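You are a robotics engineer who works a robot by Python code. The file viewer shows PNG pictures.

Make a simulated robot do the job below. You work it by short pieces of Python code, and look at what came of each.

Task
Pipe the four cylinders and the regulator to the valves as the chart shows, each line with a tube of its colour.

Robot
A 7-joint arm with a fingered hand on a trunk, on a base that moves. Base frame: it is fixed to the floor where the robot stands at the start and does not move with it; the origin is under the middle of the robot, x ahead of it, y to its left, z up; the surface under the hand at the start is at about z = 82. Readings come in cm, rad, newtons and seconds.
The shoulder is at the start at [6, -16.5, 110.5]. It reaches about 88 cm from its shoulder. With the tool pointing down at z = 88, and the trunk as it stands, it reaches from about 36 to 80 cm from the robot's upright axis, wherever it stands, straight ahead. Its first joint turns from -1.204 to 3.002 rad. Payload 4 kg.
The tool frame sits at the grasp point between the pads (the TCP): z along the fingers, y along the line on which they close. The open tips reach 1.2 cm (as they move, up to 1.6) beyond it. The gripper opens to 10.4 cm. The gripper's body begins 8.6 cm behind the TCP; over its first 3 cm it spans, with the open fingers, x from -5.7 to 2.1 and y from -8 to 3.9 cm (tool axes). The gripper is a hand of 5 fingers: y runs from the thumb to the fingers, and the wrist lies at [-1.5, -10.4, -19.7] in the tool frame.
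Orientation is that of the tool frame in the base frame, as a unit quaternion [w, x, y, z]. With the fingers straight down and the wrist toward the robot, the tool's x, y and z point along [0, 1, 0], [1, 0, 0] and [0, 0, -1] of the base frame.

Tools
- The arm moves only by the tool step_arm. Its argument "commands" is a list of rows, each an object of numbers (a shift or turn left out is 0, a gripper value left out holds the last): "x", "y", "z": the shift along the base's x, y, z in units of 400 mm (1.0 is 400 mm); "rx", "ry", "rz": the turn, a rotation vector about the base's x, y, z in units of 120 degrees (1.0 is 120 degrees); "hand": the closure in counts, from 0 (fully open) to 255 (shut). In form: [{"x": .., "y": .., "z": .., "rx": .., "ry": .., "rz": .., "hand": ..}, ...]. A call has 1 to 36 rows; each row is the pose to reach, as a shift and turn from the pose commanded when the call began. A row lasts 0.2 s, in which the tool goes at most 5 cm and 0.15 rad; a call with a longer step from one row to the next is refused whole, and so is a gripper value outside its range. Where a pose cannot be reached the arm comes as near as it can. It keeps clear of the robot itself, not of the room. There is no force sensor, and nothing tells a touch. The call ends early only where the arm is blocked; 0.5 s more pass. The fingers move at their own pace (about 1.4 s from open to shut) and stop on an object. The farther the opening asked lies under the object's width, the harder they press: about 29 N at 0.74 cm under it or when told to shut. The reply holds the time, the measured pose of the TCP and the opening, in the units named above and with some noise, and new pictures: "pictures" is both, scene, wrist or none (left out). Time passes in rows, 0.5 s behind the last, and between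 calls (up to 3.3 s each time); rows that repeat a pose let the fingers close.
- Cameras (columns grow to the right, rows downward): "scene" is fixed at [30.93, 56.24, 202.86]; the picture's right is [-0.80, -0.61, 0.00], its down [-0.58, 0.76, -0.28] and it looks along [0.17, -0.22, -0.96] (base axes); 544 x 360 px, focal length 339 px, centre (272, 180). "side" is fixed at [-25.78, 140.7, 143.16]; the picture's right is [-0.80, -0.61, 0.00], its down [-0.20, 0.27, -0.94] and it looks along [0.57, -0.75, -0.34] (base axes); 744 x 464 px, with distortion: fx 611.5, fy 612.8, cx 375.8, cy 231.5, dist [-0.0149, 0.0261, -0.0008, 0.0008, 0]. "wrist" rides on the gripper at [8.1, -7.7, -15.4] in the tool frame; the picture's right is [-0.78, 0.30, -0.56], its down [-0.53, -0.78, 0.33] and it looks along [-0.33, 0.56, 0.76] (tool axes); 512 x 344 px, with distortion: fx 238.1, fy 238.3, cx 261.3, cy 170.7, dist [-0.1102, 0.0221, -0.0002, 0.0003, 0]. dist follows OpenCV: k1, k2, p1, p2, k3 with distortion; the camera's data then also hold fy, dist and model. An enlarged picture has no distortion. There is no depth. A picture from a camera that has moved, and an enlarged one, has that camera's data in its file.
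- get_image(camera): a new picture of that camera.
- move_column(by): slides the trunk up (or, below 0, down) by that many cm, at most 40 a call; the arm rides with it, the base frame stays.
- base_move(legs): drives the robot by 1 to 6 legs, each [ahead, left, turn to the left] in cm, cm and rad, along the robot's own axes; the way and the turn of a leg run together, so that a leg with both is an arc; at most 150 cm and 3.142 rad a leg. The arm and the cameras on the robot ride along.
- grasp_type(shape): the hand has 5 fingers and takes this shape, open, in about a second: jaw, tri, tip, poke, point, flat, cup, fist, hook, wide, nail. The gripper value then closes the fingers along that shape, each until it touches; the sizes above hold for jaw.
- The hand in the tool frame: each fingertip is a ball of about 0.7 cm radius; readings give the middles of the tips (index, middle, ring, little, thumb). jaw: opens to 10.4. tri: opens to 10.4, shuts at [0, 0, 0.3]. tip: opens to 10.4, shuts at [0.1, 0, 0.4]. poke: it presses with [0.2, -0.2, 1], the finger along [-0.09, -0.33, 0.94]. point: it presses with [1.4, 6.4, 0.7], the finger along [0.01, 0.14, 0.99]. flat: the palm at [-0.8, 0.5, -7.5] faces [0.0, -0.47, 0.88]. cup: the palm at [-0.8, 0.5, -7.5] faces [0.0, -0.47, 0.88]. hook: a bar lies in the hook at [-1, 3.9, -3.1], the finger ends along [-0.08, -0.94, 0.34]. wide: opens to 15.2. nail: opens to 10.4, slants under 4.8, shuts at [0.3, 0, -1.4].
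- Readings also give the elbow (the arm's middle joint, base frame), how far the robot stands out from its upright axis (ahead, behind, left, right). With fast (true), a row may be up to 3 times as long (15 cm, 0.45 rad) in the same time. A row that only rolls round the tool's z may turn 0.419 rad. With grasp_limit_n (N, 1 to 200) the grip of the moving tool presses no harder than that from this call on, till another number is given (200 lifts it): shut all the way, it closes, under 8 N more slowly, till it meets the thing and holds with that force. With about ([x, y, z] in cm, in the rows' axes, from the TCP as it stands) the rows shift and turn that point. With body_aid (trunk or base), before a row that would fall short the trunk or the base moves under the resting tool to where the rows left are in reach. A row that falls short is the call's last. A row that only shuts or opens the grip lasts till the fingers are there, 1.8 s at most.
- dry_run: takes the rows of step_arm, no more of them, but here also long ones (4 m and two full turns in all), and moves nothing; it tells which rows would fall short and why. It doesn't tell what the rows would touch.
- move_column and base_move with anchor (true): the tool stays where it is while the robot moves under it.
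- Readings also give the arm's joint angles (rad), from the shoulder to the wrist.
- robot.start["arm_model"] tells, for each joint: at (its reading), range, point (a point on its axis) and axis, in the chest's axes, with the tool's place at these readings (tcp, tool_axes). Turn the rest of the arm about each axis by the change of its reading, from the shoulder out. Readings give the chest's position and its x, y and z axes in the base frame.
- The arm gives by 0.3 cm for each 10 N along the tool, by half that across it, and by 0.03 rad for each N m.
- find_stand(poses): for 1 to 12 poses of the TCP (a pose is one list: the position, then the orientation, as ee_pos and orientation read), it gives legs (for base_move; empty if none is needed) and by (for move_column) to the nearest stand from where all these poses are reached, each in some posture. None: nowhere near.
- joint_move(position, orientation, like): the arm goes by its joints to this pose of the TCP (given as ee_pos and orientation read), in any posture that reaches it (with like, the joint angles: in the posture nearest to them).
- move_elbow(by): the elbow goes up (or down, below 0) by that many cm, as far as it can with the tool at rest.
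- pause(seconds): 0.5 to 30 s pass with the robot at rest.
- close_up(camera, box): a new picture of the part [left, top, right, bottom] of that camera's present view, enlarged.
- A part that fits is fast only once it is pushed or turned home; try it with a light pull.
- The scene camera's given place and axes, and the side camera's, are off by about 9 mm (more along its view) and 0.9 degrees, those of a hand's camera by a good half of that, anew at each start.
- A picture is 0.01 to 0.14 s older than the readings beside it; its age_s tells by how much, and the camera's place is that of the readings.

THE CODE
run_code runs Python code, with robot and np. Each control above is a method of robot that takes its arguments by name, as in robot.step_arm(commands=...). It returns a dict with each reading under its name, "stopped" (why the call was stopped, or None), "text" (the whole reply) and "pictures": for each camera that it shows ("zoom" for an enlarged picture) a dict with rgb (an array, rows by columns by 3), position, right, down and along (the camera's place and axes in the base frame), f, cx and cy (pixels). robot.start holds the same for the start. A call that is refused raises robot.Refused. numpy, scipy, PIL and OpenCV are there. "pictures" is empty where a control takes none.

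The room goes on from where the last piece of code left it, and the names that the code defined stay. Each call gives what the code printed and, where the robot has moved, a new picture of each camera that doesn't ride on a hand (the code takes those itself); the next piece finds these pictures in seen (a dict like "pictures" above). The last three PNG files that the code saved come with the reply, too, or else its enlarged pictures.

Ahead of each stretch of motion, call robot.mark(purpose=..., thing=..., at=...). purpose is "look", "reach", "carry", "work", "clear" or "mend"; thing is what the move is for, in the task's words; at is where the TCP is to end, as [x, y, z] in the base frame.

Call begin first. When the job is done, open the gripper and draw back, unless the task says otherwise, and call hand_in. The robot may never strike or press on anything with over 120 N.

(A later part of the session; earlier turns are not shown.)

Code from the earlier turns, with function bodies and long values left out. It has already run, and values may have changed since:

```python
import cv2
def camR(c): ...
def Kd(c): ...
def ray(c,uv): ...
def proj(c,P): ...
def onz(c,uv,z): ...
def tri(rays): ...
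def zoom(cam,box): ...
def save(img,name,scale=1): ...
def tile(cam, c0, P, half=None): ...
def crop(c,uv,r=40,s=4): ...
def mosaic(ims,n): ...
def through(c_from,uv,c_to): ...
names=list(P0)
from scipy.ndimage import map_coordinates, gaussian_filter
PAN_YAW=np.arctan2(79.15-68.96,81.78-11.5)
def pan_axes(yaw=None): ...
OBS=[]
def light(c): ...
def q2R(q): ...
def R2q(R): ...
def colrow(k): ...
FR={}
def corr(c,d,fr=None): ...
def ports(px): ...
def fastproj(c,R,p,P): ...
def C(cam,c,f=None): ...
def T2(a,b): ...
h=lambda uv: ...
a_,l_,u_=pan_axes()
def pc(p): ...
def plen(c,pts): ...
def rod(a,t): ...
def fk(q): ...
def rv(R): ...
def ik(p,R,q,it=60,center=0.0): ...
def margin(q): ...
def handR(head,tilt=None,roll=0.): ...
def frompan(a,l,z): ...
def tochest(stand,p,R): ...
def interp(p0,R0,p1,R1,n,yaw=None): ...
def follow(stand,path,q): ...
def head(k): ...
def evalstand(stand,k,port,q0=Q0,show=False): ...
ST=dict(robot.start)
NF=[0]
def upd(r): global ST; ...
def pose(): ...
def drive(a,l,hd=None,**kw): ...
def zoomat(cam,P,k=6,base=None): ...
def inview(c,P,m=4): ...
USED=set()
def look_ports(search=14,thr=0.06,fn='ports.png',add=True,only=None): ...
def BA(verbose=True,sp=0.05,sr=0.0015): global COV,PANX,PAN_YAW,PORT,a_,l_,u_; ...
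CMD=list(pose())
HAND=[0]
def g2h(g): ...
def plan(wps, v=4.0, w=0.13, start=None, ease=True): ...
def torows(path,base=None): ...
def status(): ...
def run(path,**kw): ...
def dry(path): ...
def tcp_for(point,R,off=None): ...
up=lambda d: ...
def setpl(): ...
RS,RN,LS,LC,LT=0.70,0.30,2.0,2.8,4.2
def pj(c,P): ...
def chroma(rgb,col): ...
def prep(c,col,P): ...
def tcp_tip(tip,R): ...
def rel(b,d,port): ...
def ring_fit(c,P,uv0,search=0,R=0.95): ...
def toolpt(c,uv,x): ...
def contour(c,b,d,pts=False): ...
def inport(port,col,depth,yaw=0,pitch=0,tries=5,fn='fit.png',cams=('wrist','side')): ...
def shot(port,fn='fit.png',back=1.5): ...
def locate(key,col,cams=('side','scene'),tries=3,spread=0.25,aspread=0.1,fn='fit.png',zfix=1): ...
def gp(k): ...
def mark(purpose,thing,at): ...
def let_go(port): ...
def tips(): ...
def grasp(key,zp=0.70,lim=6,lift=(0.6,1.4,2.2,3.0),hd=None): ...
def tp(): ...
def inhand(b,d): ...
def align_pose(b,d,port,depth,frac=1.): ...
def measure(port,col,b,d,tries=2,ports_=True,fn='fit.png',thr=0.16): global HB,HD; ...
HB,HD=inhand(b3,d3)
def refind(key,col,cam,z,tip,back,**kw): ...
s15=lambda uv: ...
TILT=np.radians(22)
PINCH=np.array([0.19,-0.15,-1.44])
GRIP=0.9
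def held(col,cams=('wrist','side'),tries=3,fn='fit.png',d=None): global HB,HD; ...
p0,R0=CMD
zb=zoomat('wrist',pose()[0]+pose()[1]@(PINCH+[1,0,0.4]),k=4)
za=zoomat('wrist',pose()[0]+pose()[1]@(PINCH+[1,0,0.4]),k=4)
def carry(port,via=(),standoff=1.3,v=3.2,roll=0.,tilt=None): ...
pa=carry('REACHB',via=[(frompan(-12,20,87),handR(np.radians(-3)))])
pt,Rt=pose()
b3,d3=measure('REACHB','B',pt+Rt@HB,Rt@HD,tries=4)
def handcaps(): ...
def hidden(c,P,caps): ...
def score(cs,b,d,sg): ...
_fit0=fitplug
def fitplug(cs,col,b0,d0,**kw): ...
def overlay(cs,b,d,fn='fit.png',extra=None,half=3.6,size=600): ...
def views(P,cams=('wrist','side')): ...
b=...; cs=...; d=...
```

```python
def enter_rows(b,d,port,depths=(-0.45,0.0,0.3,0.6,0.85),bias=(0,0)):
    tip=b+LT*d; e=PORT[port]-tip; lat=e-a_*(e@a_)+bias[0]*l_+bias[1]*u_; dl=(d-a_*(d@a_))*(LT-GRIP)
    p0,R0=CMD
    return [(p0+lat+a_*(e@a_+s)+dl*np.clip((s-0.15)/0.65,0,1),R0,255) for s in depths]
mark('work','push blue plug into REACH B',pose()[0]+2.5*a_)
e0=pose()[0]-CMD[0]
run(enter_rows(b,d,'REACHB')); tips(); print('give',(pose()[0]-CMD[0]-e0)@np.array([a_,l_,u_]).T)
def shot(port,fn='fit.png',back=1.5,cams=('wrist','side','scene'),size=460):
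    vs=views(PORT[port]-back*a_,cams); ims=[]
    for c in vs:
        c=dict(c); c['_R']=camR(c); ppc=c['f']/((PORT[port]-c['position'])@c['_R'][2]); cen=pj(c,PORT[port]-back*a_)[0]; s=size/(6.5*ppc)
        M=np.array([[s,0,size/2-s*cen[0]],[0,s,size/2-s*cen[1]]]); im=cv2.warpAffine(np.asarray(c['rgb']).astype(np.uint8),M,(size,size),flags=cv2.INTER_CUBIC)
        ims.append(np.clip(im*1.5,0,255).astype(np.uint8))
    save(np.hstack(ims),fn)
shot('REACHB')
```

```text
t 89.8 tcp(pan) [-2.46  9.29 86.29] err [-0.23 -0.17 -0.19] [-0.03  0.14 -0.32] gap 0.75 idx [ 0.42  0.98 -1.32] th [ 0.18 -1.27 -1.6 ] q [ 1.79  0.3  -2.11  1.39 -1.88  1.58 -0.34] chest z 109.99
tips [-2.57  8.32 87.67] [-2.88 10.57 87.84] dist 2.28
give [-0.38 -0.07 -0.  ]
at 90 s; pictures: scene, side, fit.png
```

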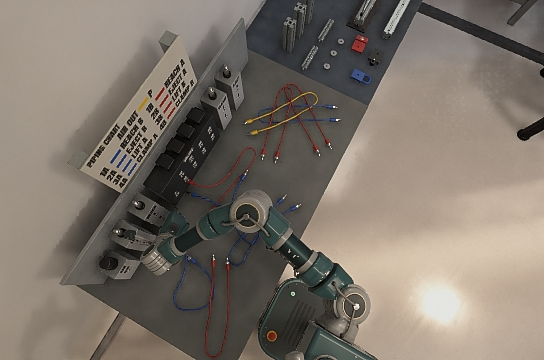

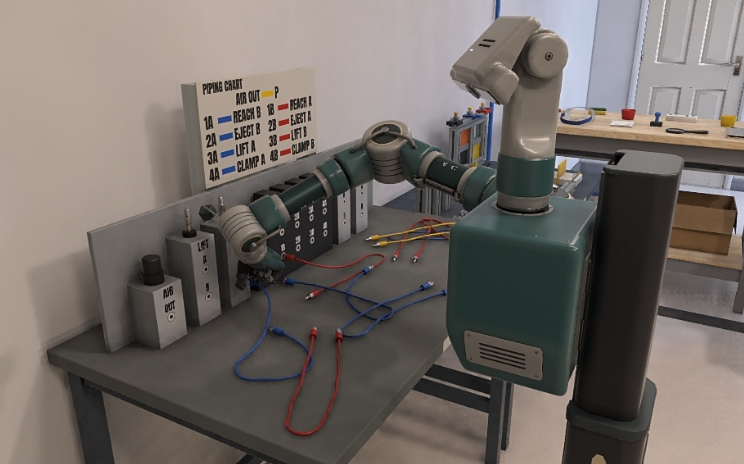

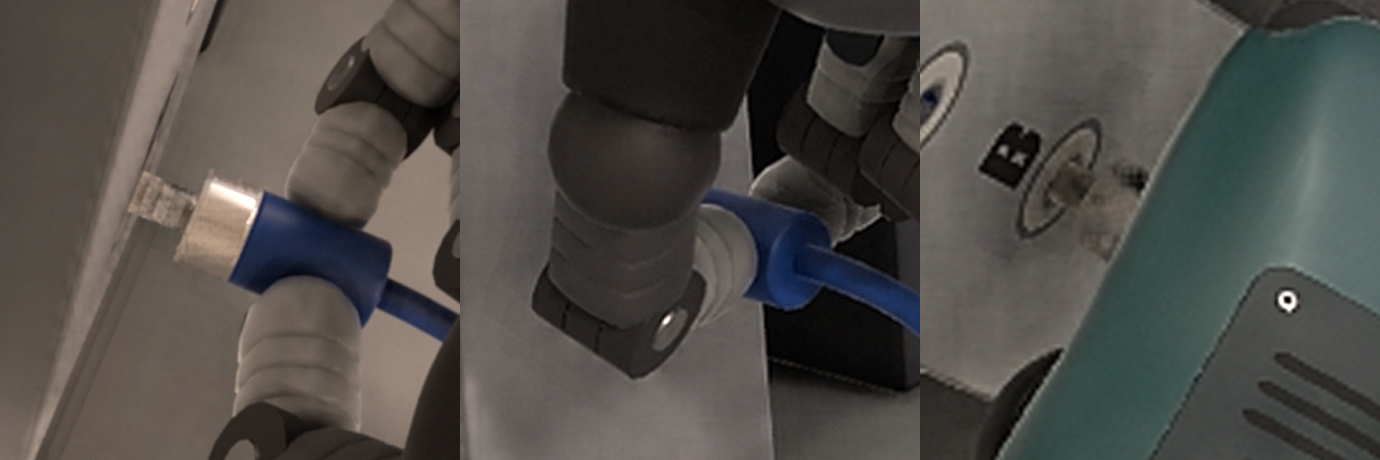

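```python
p0,R0=CMD
run([(p0+s*a_,R0,255) for s in (0.1,0.45,0.8,1.1)],grasp_limit_n=26); tips(); print('give',(pose()[0]-CMD[0]-e0)@np.array([a_,l_,u_]).T)
shot('REACHB')
```

```text
t 94.9 tcp(pan) [-1.53  9.48 86.16] err [-0.43 -0.01 -0.32] [ 0.06  0.15 -0.19] gap 0.65 idx [ 0.44  0.91 -1.26] th [ 0.33 -1.38 -1.61] q [ 1.78  0.29 -2.11  1.34 -1.88  1.56 -0.37] chest z 109.93
tips [-1.6   8.57 87.49] [-1.82 10.86 87.78] dist 2.32
give [-0.55  0.12 -0.13]
at 95 s; pictures: scene, side, fit.png
```

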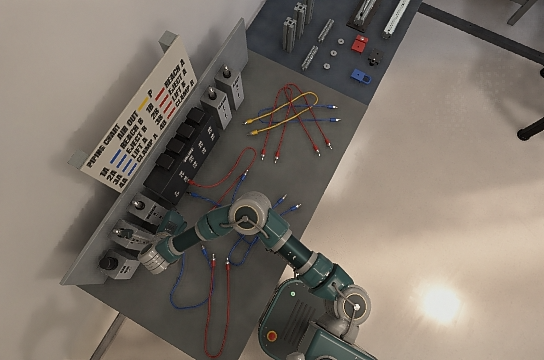

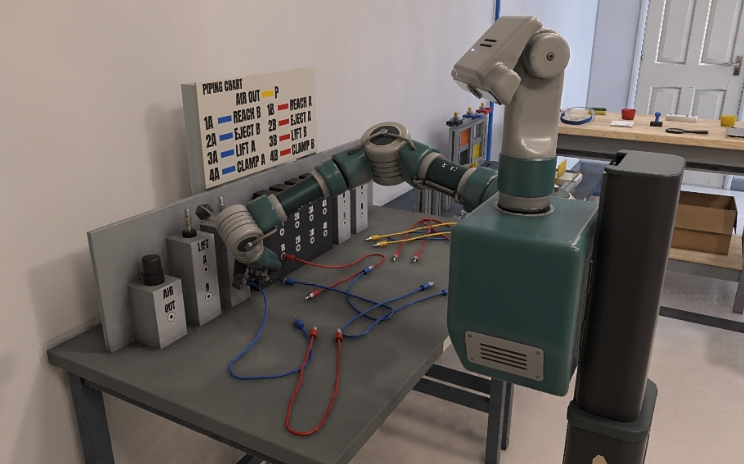

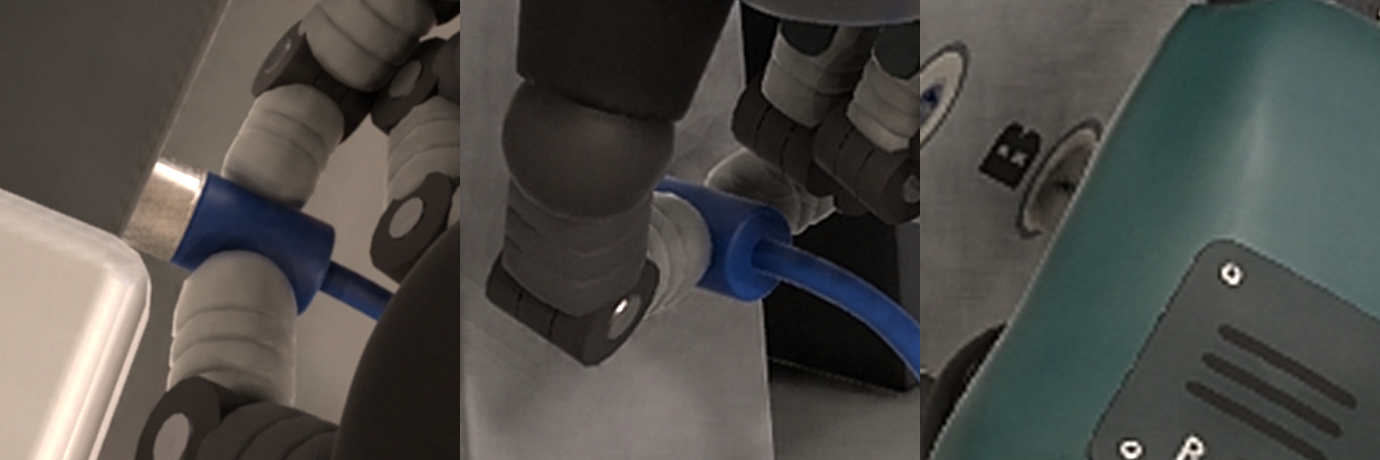

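```python
def depth_scan(port,col,cams=('side','scene','wrist'),fn='fit.png',lo=0.2,hi=1.7):
    P=PORT[port]; caps=handcaps(); cs=[]
    for c in views(P-1.8*a_,cams):
        c=prep(c,col,P); Pc=contour(c,P-3*a_,a_,True)[3]; c['_vis']=~hidden(c,Pc,caps); cs.append(c)
    out=[]
    for c in cs:
        best=max(((score([c],P+(s-LT)*a_+dl*l_+du*u_,a_,0.025),s) for s in np.arange(lo,hi,0.03) for dl in(-.06,0,.06) for du in(-.06,0,.06)))
        out.append(best)
    print('depth',port,' '.join('%s %.2f (%.0f)'%(k,s,sc) for k,(sc,s) in zip(cams,out)))
    overlay(cs,P+(LT-2.8-LT)*a_,a_,fn,size=460,half=3.2); return out
depth_scan('REACHB','B'); depth_scan('1B','R',cams=('side','scene'),fn='b.png')
```

```text
depth REACHB side 1.40 (10) scene 1.34 (4) wrist 1.31 (19)
depth 1B side 1.34 (43) scene 1.34 (45)
at 95 s; pictures: fit.png, b.png
```

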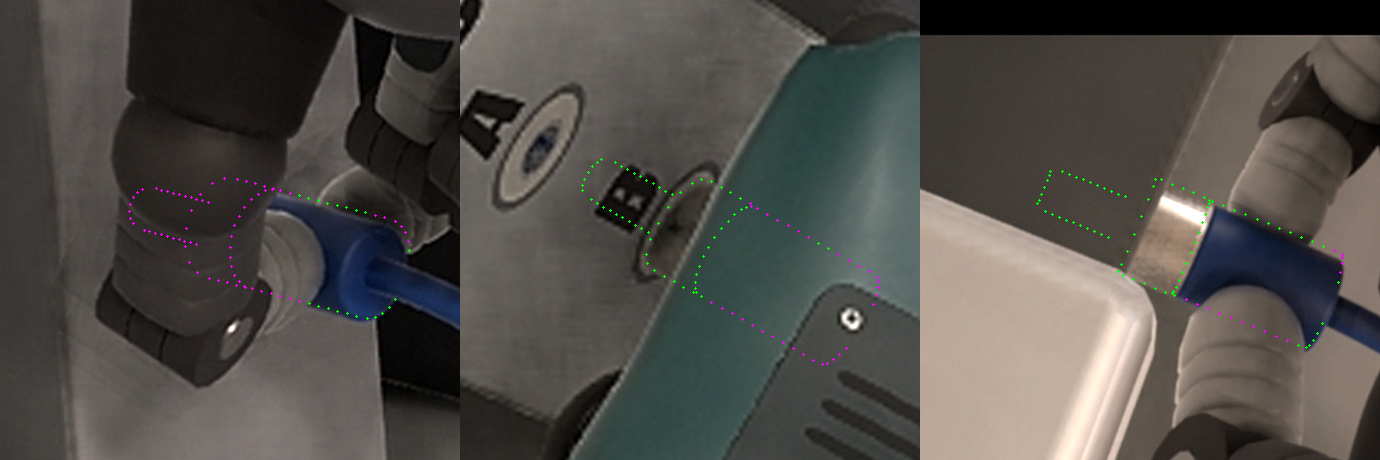

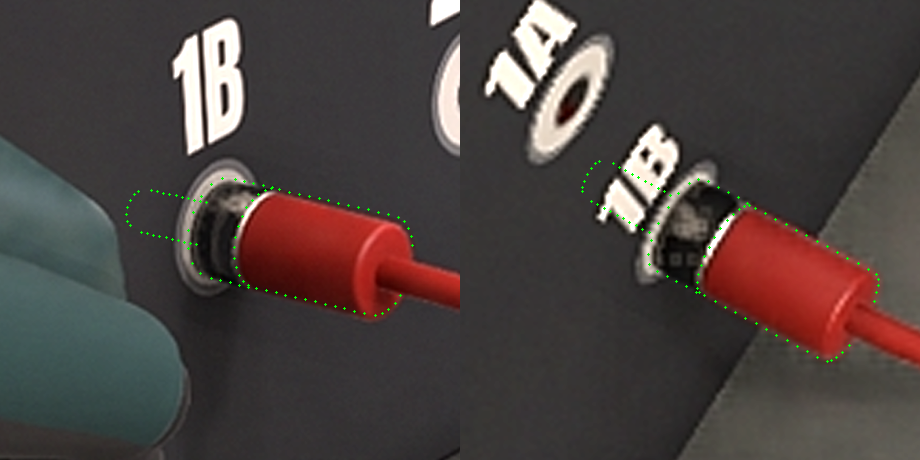

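```python
def pull(port,give=0.5):
    p0,R0=CMD; mark('work','light pull on the plug in '+port,pose()[0]-0.3*a_)
    run([(p0-(give*0.8)*a_,R0,255),(p0-(give+0.3)*a_,R0,255)],grasp_limit_n=15); print('give',(pose()[0]-CMD[0]-e0)@np.array([a_,l_,u_]).T)
pull('REACHB',0.55); depth_scan('REACHB','B'); USED.add('REACHB')
zs2=zoom('side',[215,255,415,395]); save(zs2['rgb'],'a.png',1.5)
```

```text
t 95.8 tcp(pan) [-1.73  9.47 86.23] err [ 0.22  0.07 -0.25] [0.02 0.04 0.03] gap 0.57 idx [ 0.44  0.91 -1.26] th [ 0.49 -1.25 -1.51] q [ 1.79  0.3  -2.11  1.38 -1.89  1.57 -0.35] chest z 110.02
give [ 0.11  0.11 -0.06]
depth REACHB side 1.43 (11) scene 1.34 (5) wrist 1.40 (17)
at 96 s; pictures: scene, side, fit.png, a.png
```

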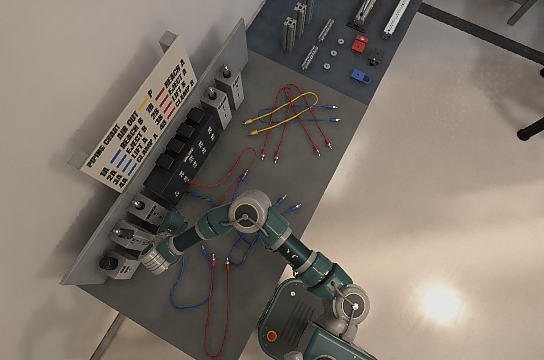

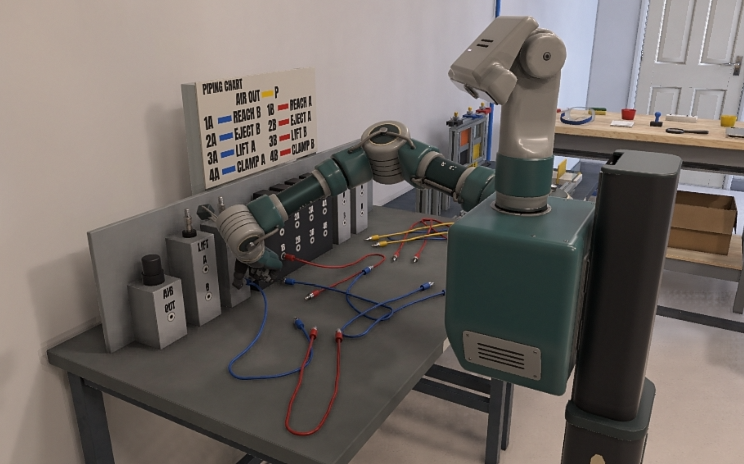

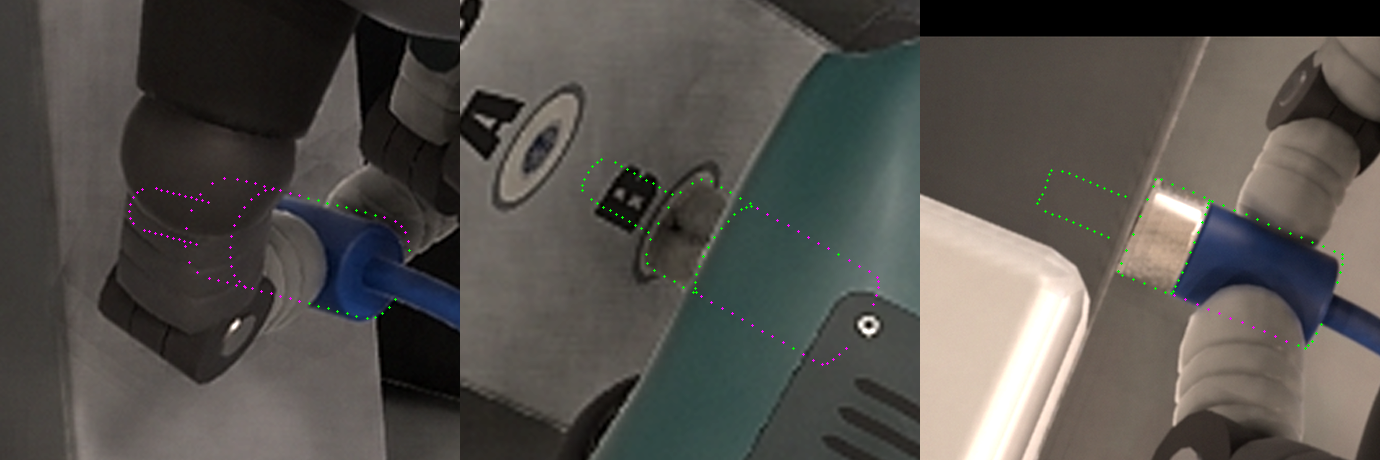

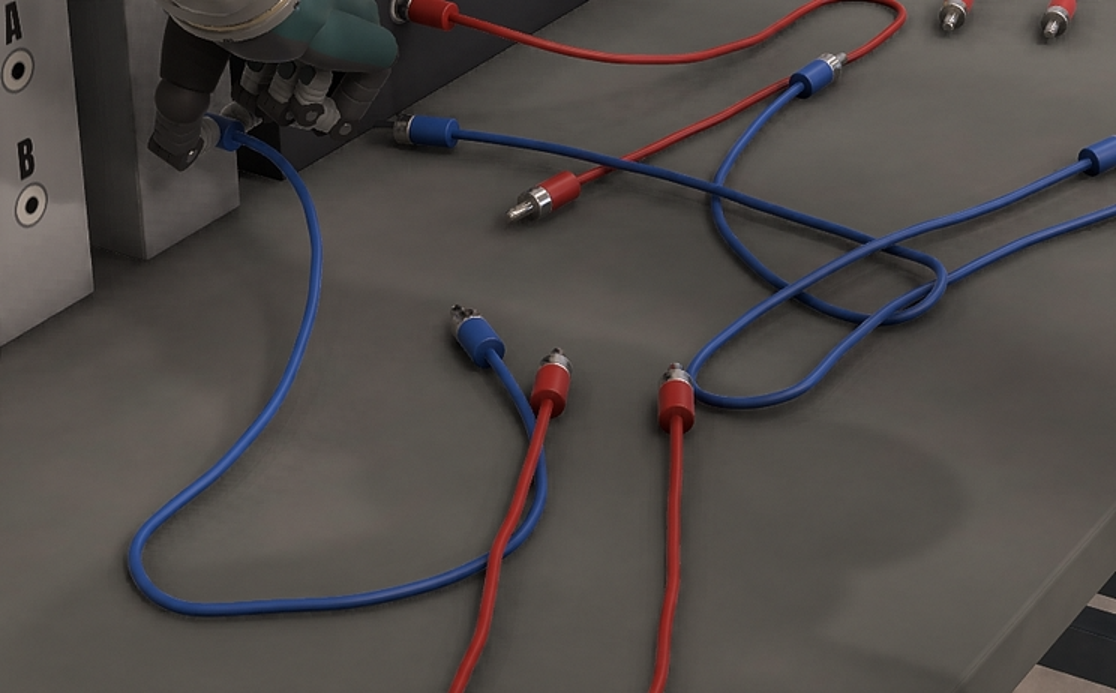

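```python
OPEN=g2h(2.5)
def let_go(port,give=0.25):
    p0,R0=CMD
    return [(p0+give*a_,R0,OPEN),(p0+give*a_,R0,OPEN)]
def go_hover(key,port,via=(),hover=2.0,hd=None,what=None,check=True,rise=3.0,back=2.0,v=4.0):
    hd=head(key) if hd is None else hd
    Rg=handR(hd); p=tcp_for(gp(key),Rg); pa=[]; st=CMD
    if port:
        pa=let_go(port); st=pa[-1][:2]; HAND[0]=OPEN
        via=[(st[0]+up(rise)-back*a_,st[1])]+list(via)
    pa+=plan(list(via)+[(p+up(hover+2.5),Rg,OPEN),(p+up(hover),Rg,OPEN)],start=st,v=v)
    if check:
        r=robot.dry_run(commands=torows(pa[::-1][::int(np.ceil(len(pa)/36))][::-1]))
        if 'every row is in reach' not in r['text']: print(r['text']); return False
    mark('reach',what or key,p); return run(pa)
locate('R1b','R',cams=('side',),tries=2)
go_hover('R1b','REACHB',via=[(frompan(-9,4,89),handR(np.radians(55)))],what='first red tube, second end (for REACH A)')
locate('R1b','R',cams=('wrist','side'),tries=2); depth_scan('REACHB','B',cams=('side','scene'),fn='b.png')
```

```text
R1b score 45 back [-12.37  -1.64  82.7 ] head 92.4 pitch 0.0
t 99.5 tcp(pan) [-12.18  -0.44  83.03] err [-0.07 -0.05 -0.26] [ 0.33  0.05 -0.11] gap 2.48 idx [ 0.24  2.04 -1.42] th [ 0.34 -1.99 -1.54] q [ 1.8   1.19 -2.13  1.9  -2.03  0.56 -1.93] chest z 109.63
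R1b score 68 back [-12.34  -1.72  82.7 ] head 90.9 pitch 0.0
depth REACHB side 1.34 (43) scene 1.34 (43)
at 100 s; pictures: scene, side, fit.png, b.png
```

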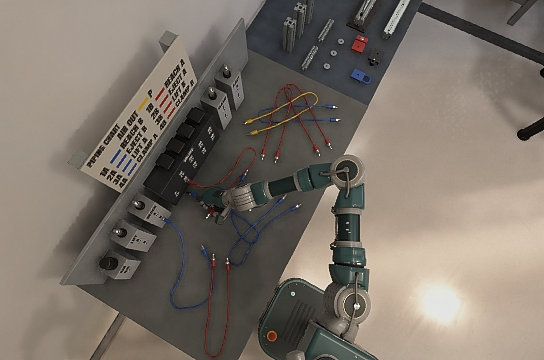

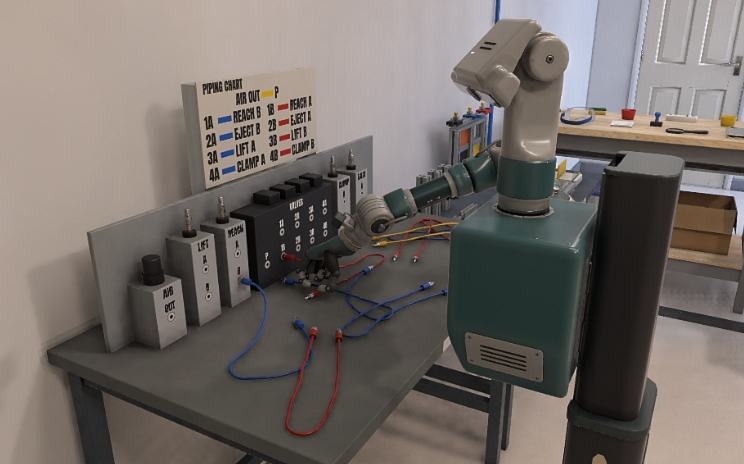

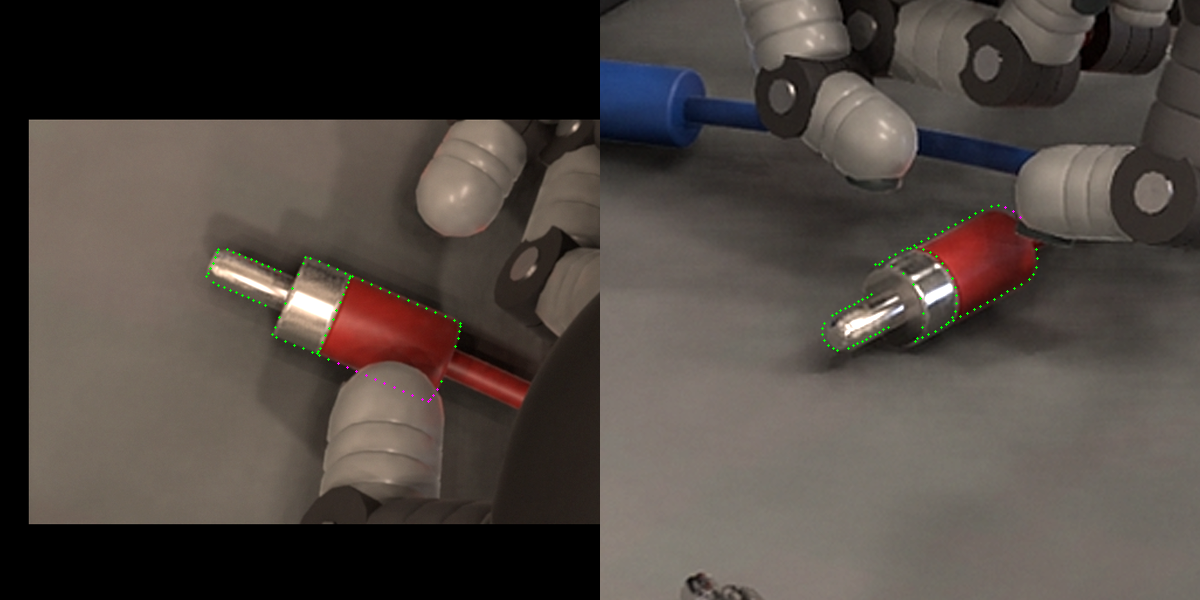

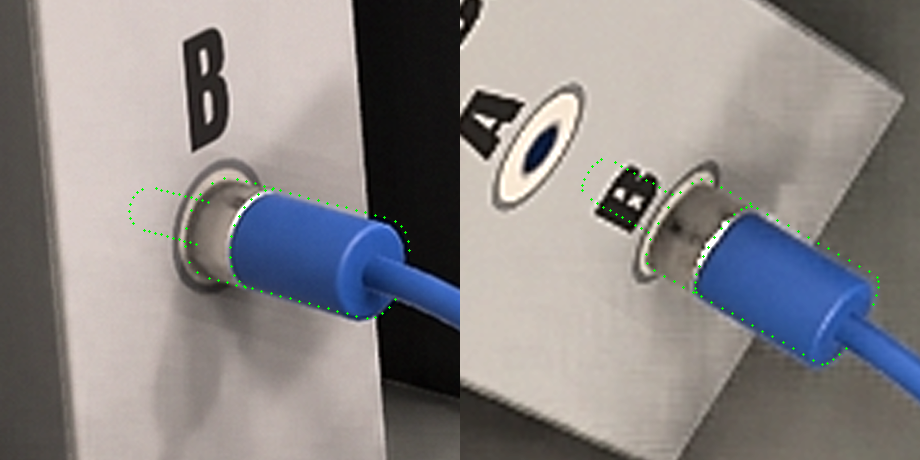

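```python
PINCH=np.array([0.24,-0.1,-1.47])
def pick(key,zp=0.68,hd=None):
    global HB,HD
    pa,p,Rg=grasp(key,zp=zp,hd=hd)
    run(pa[:-1],grasp_limit_n=5); P=tips(); dist=np.linalg.norm(P[0]-P[1])
    HD=np.array([np.cos(TILT-0.04),0,np.sin(TILT-0.04)]); HB=np.array([0.12,-0.1,-1.33])-GRIP*HD
    return dist
def lift_rows(): 
    p,R=CMD; return [(p+up(z),R,255) for z in (0.6,1.5)]
def measure(port,col,b=None,d=None,tries=4,ports_=True,fn='fit.png',thr=0.16,cams=('wrist','side','scene')):
    global HB,HD,e0
    if ports_:
        look_ports(thr=thr,fn=None); BA(False)
    if b is None: pt,Rt=tp(); b,d=pt+Rt@HB,Rt@HD
    b,d,s_,cs=fitplug(views(b+2.6*d,cams),col,b,d,tries=tries,spread=0.15,aspread=0.07)
    b,d,s_,cs=fitplug(cs,col,b,d,tries=2,spread=0.05,aspread=0.03); overlay(cs,b,d,fn,extra=[PORT[port]],size=500,half=3.3)
    HB,HD=inhand(b,d); e0=pose()[0]-CMD[0]
    print('score %.0f'%s_,rel(b,d,port),'in hand',HB+GRIP*HD,HD); return b,d
def carry(port,via=(),standoff=1.3,v=3.2,roll=0.,tilt=None,lift=True,check=True):
    Ri=handR(PAN_YAW,tilt,roll); pi=tcp_tip(PORT[port]-standoff*a_,Ri)
    pa=lift_rows() if lift else []; st=pa[-1][:2] if pa else CMD
    pa+=plan(list(via)+[(pi-1.5*a_,Ri),(pi,Ri)],v=v,start=st)
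    if check:
        r=robot.dry_run(commands=torows(pa[::-1][::int(np.ceil(len(pa)/36))][::-1]))
        if 'every row is in reach' not in r['text']: print(r['text']); return False
    mark('carry','tube to port '+port,pi+(standoff+1.4)*a_)
    ok=run(pa,grasp_limit_n=15); tips(); return ok
dist=pick('R1b')
if 2.2<dist<2.8:
    if carry('REACHA',via=[(frompan(-10.5,4,88.5),handR(np.radians(55)))]): b,d=measure('REACHA','R')
```

```text
t 101.6 tcp(pan) [-12.17  -0.59  81.25] err [-0.07 -0.08  0.02] [ 0.1  -0.11  0.07] gap 1.0 idx [ 0.38  1.04 -1.41] th [ 0.35 -1.41 -1.6 ] q [ 1.75  1.18 -2.12  1.89 -2.13  0.54 -1.83] chest z 109.63
tips [-11.16  -0.9   82.7 ] [-13.6   -0.68  82.86] dist 2.46
t 105.2 tcp(pan) [-4.23  9.45 92.18] err [-0.02  0.05  0.07] [-0.42  0.25 -0.19] gap 0.68 idx [ 0.27  0.99 -1.31] th [ 0.21 -1.44 -1.49] q [ 1.79  0.4  -1.88  1.5  -1.96  1.79 -0.4 ] chest z 109.8
tips [-4.46  8.47 93.5 ] [-4.58 10.9  93.63] dist 2.44
ports seen: LIFTA(5.2,2.6)
BA cost 23.6 n 84 panel [72.83 52.92] 8.32 87.53 +- [0.04 0.03 0.   0.08]
score 45 tip a,l,u [-1.05 -0.13 -0.33]  yaw -1.0 pitch -2.4 in hand [ 0.2   0.01 -1.16] [0.91 0.01 0.41]
at 107 s; pictures: scene, side, fit.png
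```

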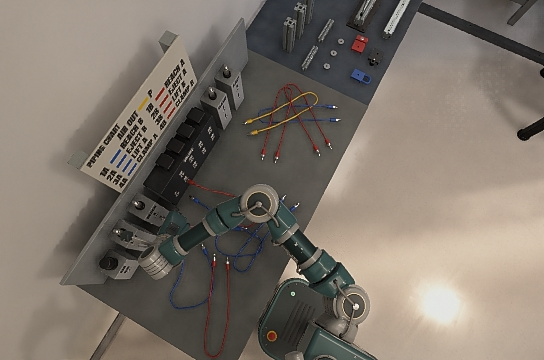

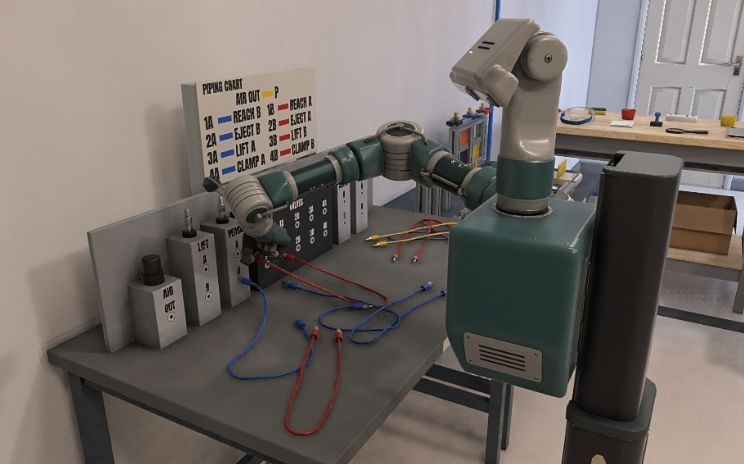

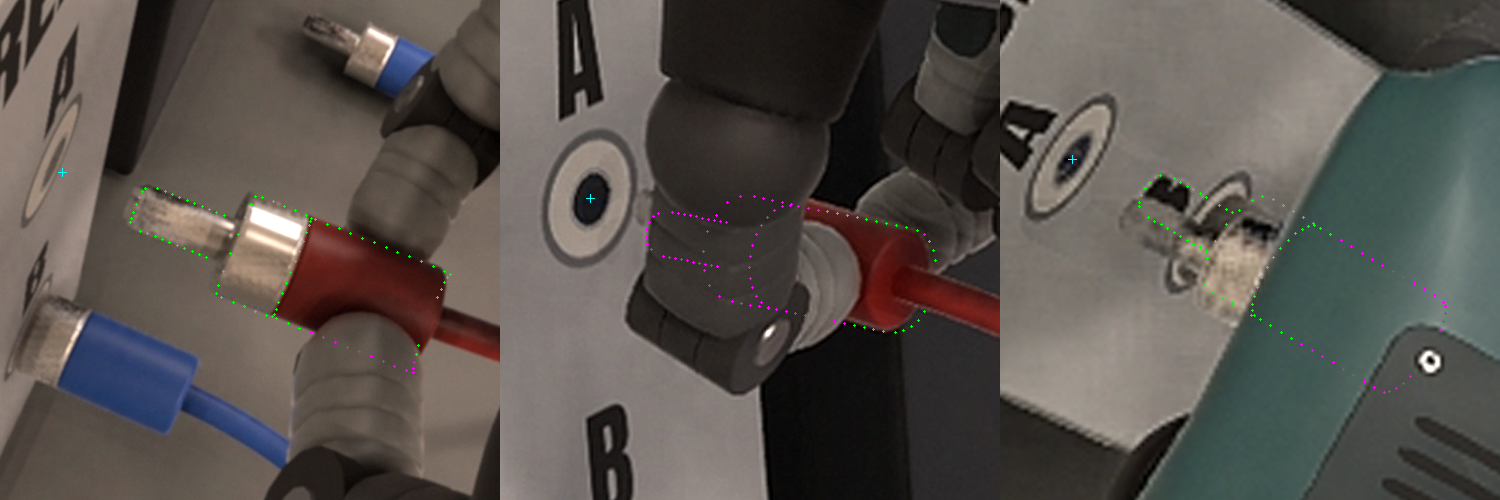

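```python
def ring_match(c,P,search=26,dark=False):
    c=dict(c); c['_R']=camR(c); uv=pj(c,P)[0]; ppc=c['f']/((P-c['position'])@c['_R'][2])
    th=np.linspace(0,2*np.pi,90); cir=lambda r:pj(c,P+r*(np.outer(np.cos(th),l_)+np.outer(np.sin(th),u_)))
    Rr=int(np.abs(cir(1.0)-uv).max()+8); S=4; o=np.floor(uv)-Rr; N=2*Rr+1
    bg=0.2 if dark else 0.58; T=np.full((N*S,N*S),bg,np.float32); M=np.zeros((N*S,N*S),np.float32)
    poly=lambda r:[np.round(((cir(r)-o+0.5)*S-0.5)*16).astype(np.int32)]
    cv2.fillPoly(M,poly(1.0),1,shift=4)
    for r,v in((1.0,0.4),(0.87,0.72),(0.44,0.55),(0.37,0.14)): cv2.fillPoly(T,poly(r),v,shift=4)
    T=cv2.GaussianBlur(cv2.resize(T,(N,N),interpolation=cv2.INTER_AREA),(0,0),1.2); M=cv2.dilate((cv2.resize(M,(N,N),interpolation=cv2.INTER_AREA)>0.1).astype(np.uint8),np.ones((5,5),np.uint8)).astype(np.float32)
    g=np.asarray(c['rgb']).astype(np.float32).mean(2); pad=Rr+search+2; g=cv2.copyMakeBorder(g,pad,pad,pad,pad,cv2.BORDER_REPLICATE)
    x0,y0=(o+pad-search).astype(int)
    if x0<0 or y0<0: return uv,0
    W=g[y0:y0+N+2*search,x0:x0+N+2*search]
    if W.shape!=(N+2*search,)*2: return uv,0
    r=np.nan_to_num(cv2.matchTemplate(W,T,cv2.TM_CCOEFF_NORMED,mask=M),nan=-1,posinf=-1,neginf=-1); j,i=np.unravel_index(np.argmax(r),r.shape)
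    if min(i,j)==0 or max(i,j)==2*search: return uv,0
    f=lambda a,b,c_:0.5*(a-c_)/(a-2*b+c_-1e-9)
    return uv+[i-search+f(*r[j,i-1:i+2]),j-search+f(*r[j-1:j+2,i])],float(r[j,i])
def look_ports(thr=0.8,fn='ports.png',only=None,maxd=32):
    global OBS
    c0=robot.get_image(camera='wrist')['pictures']['wrist']; ims=[]; f=NF[0]; got=[]
    OBS[:]=[o for o in OBS if o[5]!=f]; FR.pop(f,None)
    for k in (only or names):
        d=np.linalg.norm(PORT[k]-c0['position'])
        if k in USED or d>maxd or not inview(C('wrist',c0),PORT[k]) or (c0['position']-PORT[k])@a_/d>-0.06: continue
        z=zoomat('wrist',PORT[k],k=float(np.clip(d/4.5,3,6)),base=c0); cz=C('wrist',z); uv=proj(cz,PORT[k])
        q,e=ring_match(cz,PORT[k],dark=k[0] in 'P1234'); ok=e>thr
        im=crop(z,uv,60,1); cv2.drawMarker(im,(60,60),(255,0,0),cv2.MARKER_CROSS,8,1); cv2.drawMarker(im,tuple(np.round(60+(q-uv)).astype(int).tolist()),(0,255,0),cv2.MARKER_CROSS,8,1)
        cv2.putText(im,'%s %.2f'%(k,e),(2,14),0,0.4,(0,255,0) if ok else (255,0,0),1); ims.append(im)
        got.append('%s(%.1f,%.1f;%.2f%s)'%(k,*(q-uv),e,'' if ok else ' no'))
        if ok: OBS.append(('wrist',light(z),k,q,0.9,f))
    print('ports:',' '.join(got))
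    if ims and fn: save(mosaic(ims,min(8,len(ims))),fn,1.5)
def handcaps():
    pt,Rt=tp(); ft=np.array(ST['fingertips']); i,t=ft[0],ft[4]
    ip=t+[0.0,-2.15,-0.55]; mcp=np.array([0.0,-3.7,-5.3]); dip=i+[0,1.7,-0.8]; pip=np.array([0.2,4.7,-4.1])
    caps=[(t,ip,.8),(ip,mcp,0.95),(mcp+[0,0,-1],np.array([0,-3.8,-8.5]),1.4),(i,dip,.7),(dip,pip,.8),
          (np.array([-1,.5,-3.13]),np.array([-1,3.2,-3.1]),.85),(np.array([-1,.5,-3.13]),ft[1],.8),(np.array([-2.7,-.3,-3.7]),ft[2],.8),(np.array([-2.7,-.3,-3.7]),np.array([-2.8,2.6,-3.5]),.85),(np.array([-3.9,0,-4.6]),ft[3],.8),(np.array([-3.9,0,-4.6]),np.array([-4.3,2.2,-4.4]),.8),
          (np.array([0.3,2.4,-8.6]),np.array([0.2,-4.5,-12.5]),1.5),(np.array([-2,2.4,-8.6]),np.array([-2,-4.5,-12.5]),1.6),(np.array([-4,1.5,-8.6]),np.array([-3.5,-4.5,-12.5]),1.6)]
    return [(pt+Rt@a,pt+Rt@b,r) for a,b,r in caps]
def measure(port,col,ports_=True,fn='fit.png',cams=('wrist','side','scene'),pitches=(-6,-1,4,9,14),init=None):
    global HB,HD,e0,LAST
    if ports_:
        look_ports(); BA(False,sp=0.07,sr=0.002)
    pt,Rt=tp(); ft=np.array(ST['fingertips']); mid=(ft[0]+ft[4])/2+[0,0.07,0.1]; m=pt+Rt@mid
    vs=views(m+1.7*(Rt@HD),cams); res=[]
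    def prior(b,d):
        e=(m-b)-d*((m-b)@d); return (np.linalg.norm(e)/0.22)**2
    cands=[init] if init else []
    for pit in ([] if init else pitches):
        t=TILT-np.radians(pit); d=Rt@np.array([np.cos(t),HD[1],np.sin(t)]); cands.append((m-d*((mid-HB)@HD),d))
    for b,d in cands:
        b,d,s_,cs=fitplug(vs,col,b,d,tries=2,spread=0.12,aspread=0.04,prior=prior); res.append((s_,b,d))
    res.sort(key=lambda x:-x[0]); print('  cands',[(round(s_),(b+LT*d-PORT[port])@np.array([a_,l_,u_]).T) for s_,b,d in res[:4]])
    b,d,s_,cs=fitplug(vs,col,res[0][1],res[0][2],tries=3,spread=0.05,aspread=0.02,prior=prior); overlay(cs,b,d,fn,extra=[PORT[port]],size=500,half=3.3)
    HB,HD=inhand(b,d); e0=pose()[0]-CMD[0]; LAST=(cs,b,d)
    print('score %.0f'%s_,rel(b,d,port),'in hand',HB+GRIP*HD,HD); return b,d
b,d=measure('REACHA','R'); print(FR.get(NF[0]))
```

```text
ports: LIFTA(-1.1,-8.1;0.75 no) LIFTB(-0.9,-6.8;0.75 no) REACHA(-1.8,-3.9;0.66 no) P(-2.0,-4.0;0.82) 1A(-1.8,-2.5;0.81)
BA cost 16.6 n 85 panel [72.85 52.89] 8.28 87.49 +- [0.05 0.04 0.   0.08]
  cands [(54, array([-1.11,  0.27,  0.32])), (54, array([-1.11,  0.27,  0.32])), (52, array([-1.11,  0.26,  0.3 ])), (40, array([-1.16,  0.08, -0.03]))]
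score 54 tip a,l,u [-1.11  0.27  0.32]  yaw 3.3 pitch 6.7 in hand [ 0.34 -0.06 -1.2 ] [ 0.96 -0.06  0.26]
[-0.02  0.04  0.01  0.    0.    0.  ]
at 107 s; pictures: ports.png, fit.png
```

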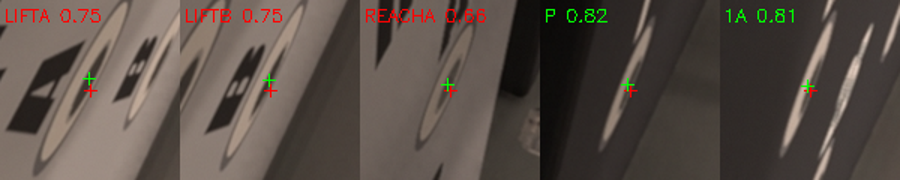

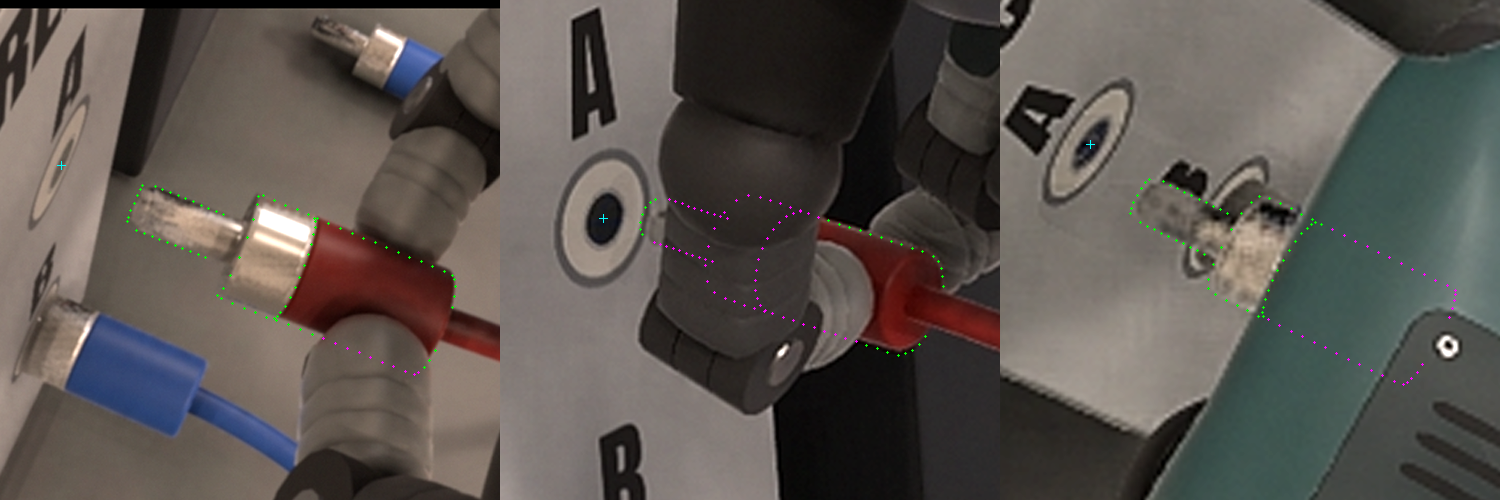

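```python
def enter(b,d,port,depths=(-0.5,-0.05,0.3,0.6,0.9),bias=(0,0),maxpitch=None):
    tip=b+LT*d; e=PORT[port]-tip; lat=e-a_*(e@a_)+bias[0]*l_+bias[1]*u_; pt,Rt=tp(); p0,R0=CMD
    yaw=np.arctan2(d@l_,d@a_); pit=np.arcsin(d[2])
    if maxpitch is None: maxpitch=8 if port.endswith('A') else 0
    pr=np.clip(pit,-0.15,np.radians(maxpitch)); rows=[]
    for s in depths:
        f=np.clip((s-0.1)/0.7,0,1); dR=rod(l_,pr*f)@rod(u_,-yaw*f)
        p=p0+(dR@(pt-tip)-(pt-tip))+lat+a_*(e@a_+s)+up((LT-GRIP)*np.sin(pit-pr)*f)
        rows.append((p,dR@R0,255))
    mark('work','push the plug into '+port,pt+a_*(e@a_+1.4))
    run(rows); tips(); print('give',(pose()[0]-CMD[0]-e0)@np.array([a_,l_,u_]).T)
enter(b,d,'REACHA'); shot('REACHA','a.png'); depth_scan('REACHA','R',lo=-0.3)
```

```text
t 108.0 tcp(pan) [-2.47  9.19 92.34] err [-0.07 -0.14  0.17] [ 0.06 -0.12  0.06] gap 0.71 idx [ 0.27  0.99 -1.31] th [ 0.22 -1.29 -1.59] q [ 1.77  0.32 -1.87  1.27 -1.89  1.82 -0.55] chest z 109.73
tips [-2.62  8.21 93.68] [-2.61 10.5  93.92] dist 2.30
give [-0.07 -0.19  0.1 ]
depth REACHA side 0.69 (9) scene -0.06 (1) wrist 0.78 (11)
at 109 s; pictures: scene, side, a.png, fit.png
```

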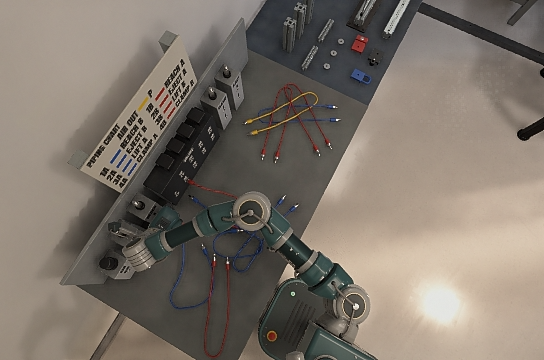

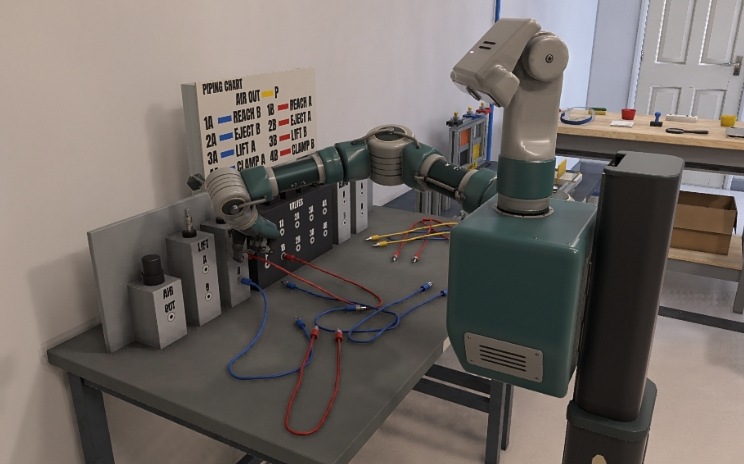

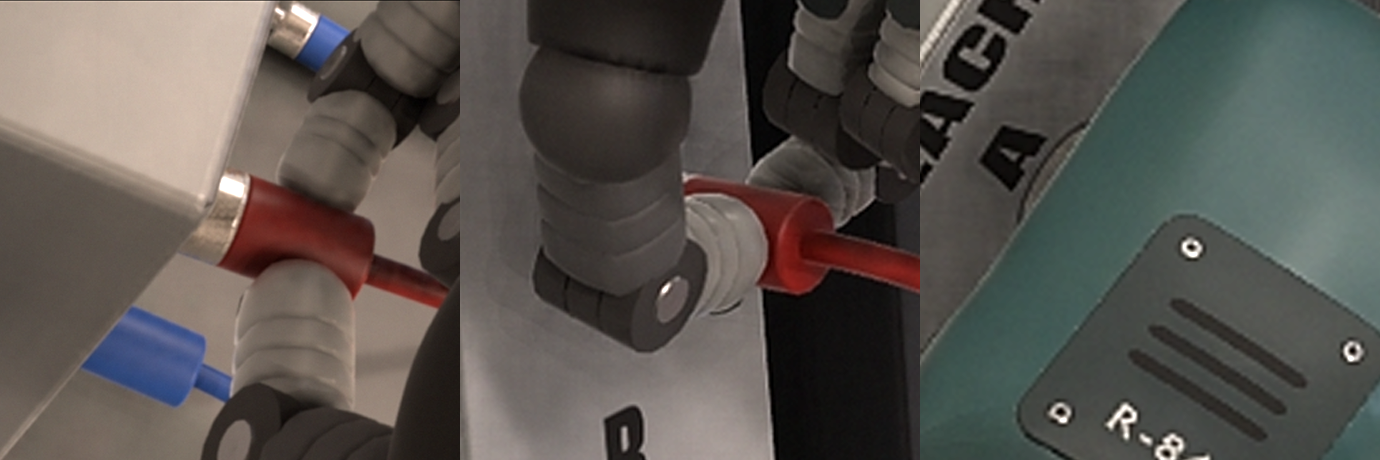

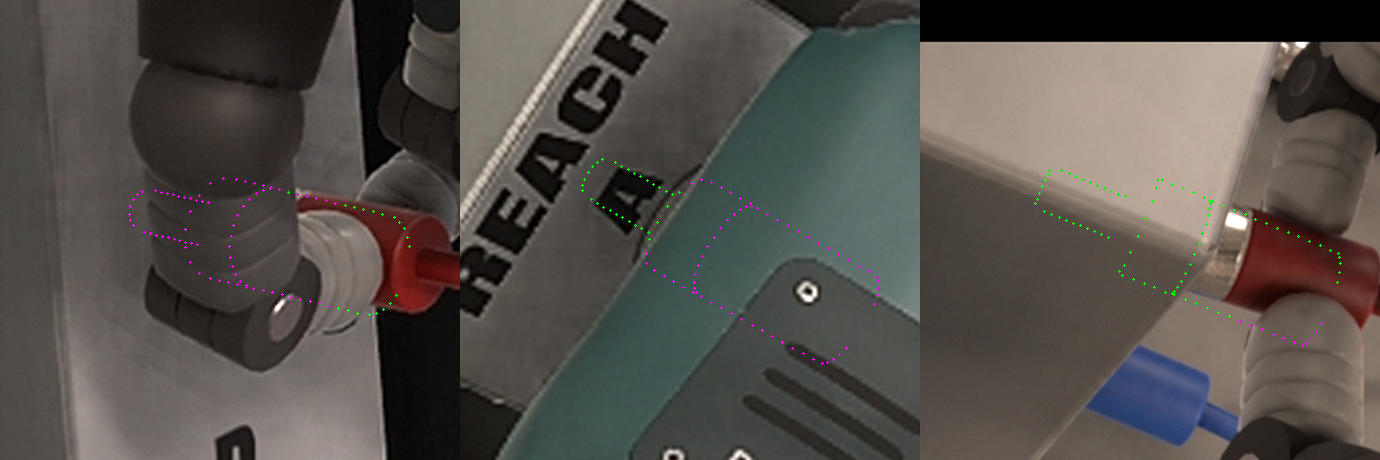

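```python
def home(port,col,dist,lat=(0,0)):
    p0,R0=CMD; c=lat[0]*l_+lat[1]*u_
    run([(p0+c+s*a_,R0,255) for s in np.array([0.1,0.4,0.75,1.0])*dist],grasp_limit_n=26); tips(); g=(pose()[0]-CMD[0]-e0)@np.array([a_,l_,u_]).T; print('give',g)
    return depth_scan(port,col),g
out,g=home('REACHA','R',1.15,(0.1,-0.08))
```

```text
t 109.7 tcp(pan) [-1.6   9.46 92.07] err [-0.37 -0.02 -0.02] [ 0.08  0.22 -0.17] gap 0.65 idx [ 0.27  0.97 -1.45] th [ 0.09 -1.18 -1.63] q [ 1.76  0.29 -1.87  1.2  -1.89  1.81 -0.58] chest z 109.71
tips [-1.78  8.5  93.55] [-1.87 10.66 93.66] dist 2.17
give [-0.35 -0.02 -0.09]
depth REACHA side 1.49 (13) scene 0.20 (0) wrist 0.32 (5)
at 110 s; pictures: scene, side, fit.png
```

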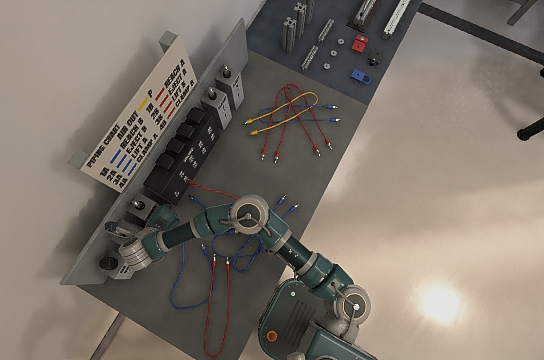

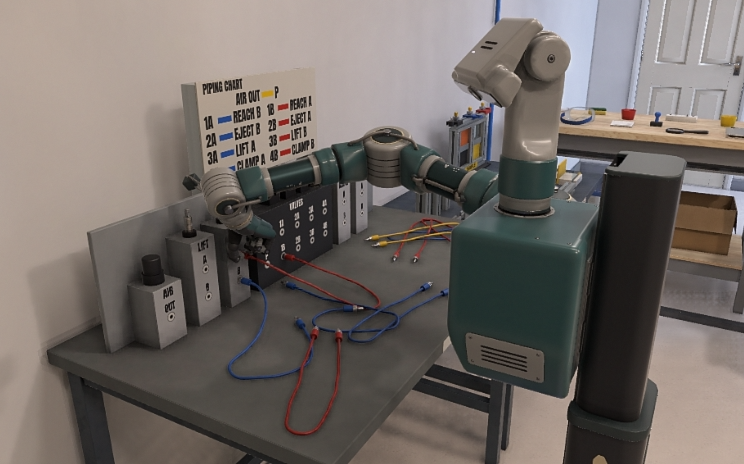

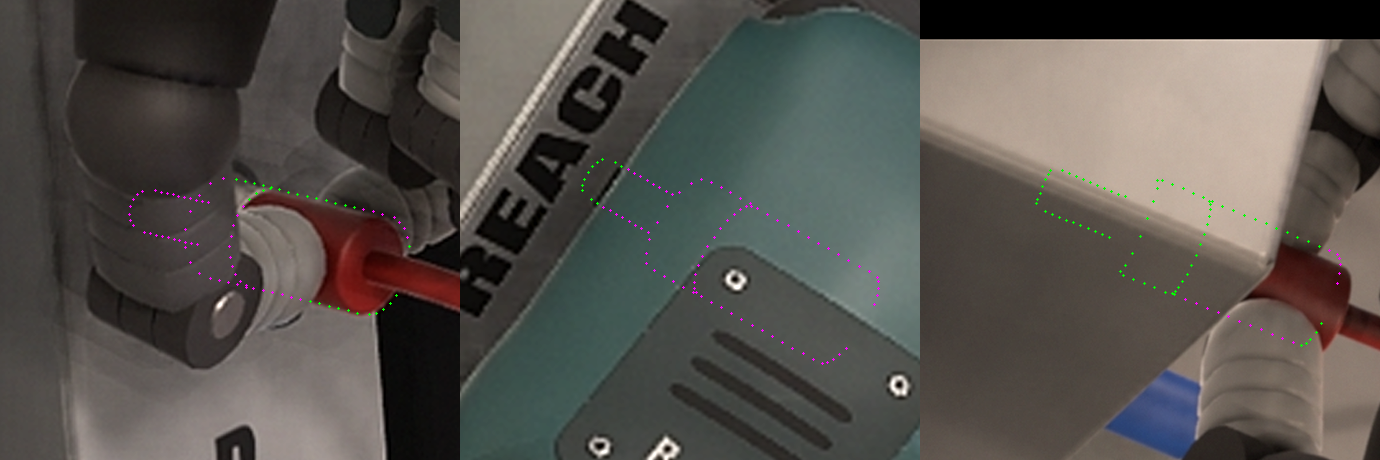

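```python
def pull(port,give=0.4):
    p0,R0=CMD; mark('work','light pull on the plug in '+port,pose()[0]-0.3*a_)
    run([(p0-(give*0.9)*a_,R0,255),(p0-(give+0.4)*a_,R0,255)],grasp_limit_n=15); print('give',(pose()[0]-CMD[0]-e0)@np.array([a_,l_,u_]).T); USED.add(port)
pull('REACHA',0.35); depth_scan('REACHA','R')
zs2=zoom('side',[255,245,455,375]); save(zs2['rgb'],'a.png',1.5)
zt2=zoom('scene',[180,170,310,290]); save(zt2['rgb'],'b.png',2)
```

```text
t 110.5 tcp(pan) [-1.86  9.37 92.08] err [ 0.13 -0.03 -0.01] [ 0.16 -0.11  0.18] gap 0.62 idx [ 0.42  0.97 -1.26] th [ 0.24 -1.35 -1.58] q [ 1.77  0.3  -1.87  1.24 -1.89  1.81 -0.56] chest z 109.65
give [ 0.14 -0.1  -0.08]
depth REACHA side 1.40 (14) scene 0.26 (0) wrist 0.74 (7)
at 110 s; pictures: scene, side, fit.png, a.png, b.png
```

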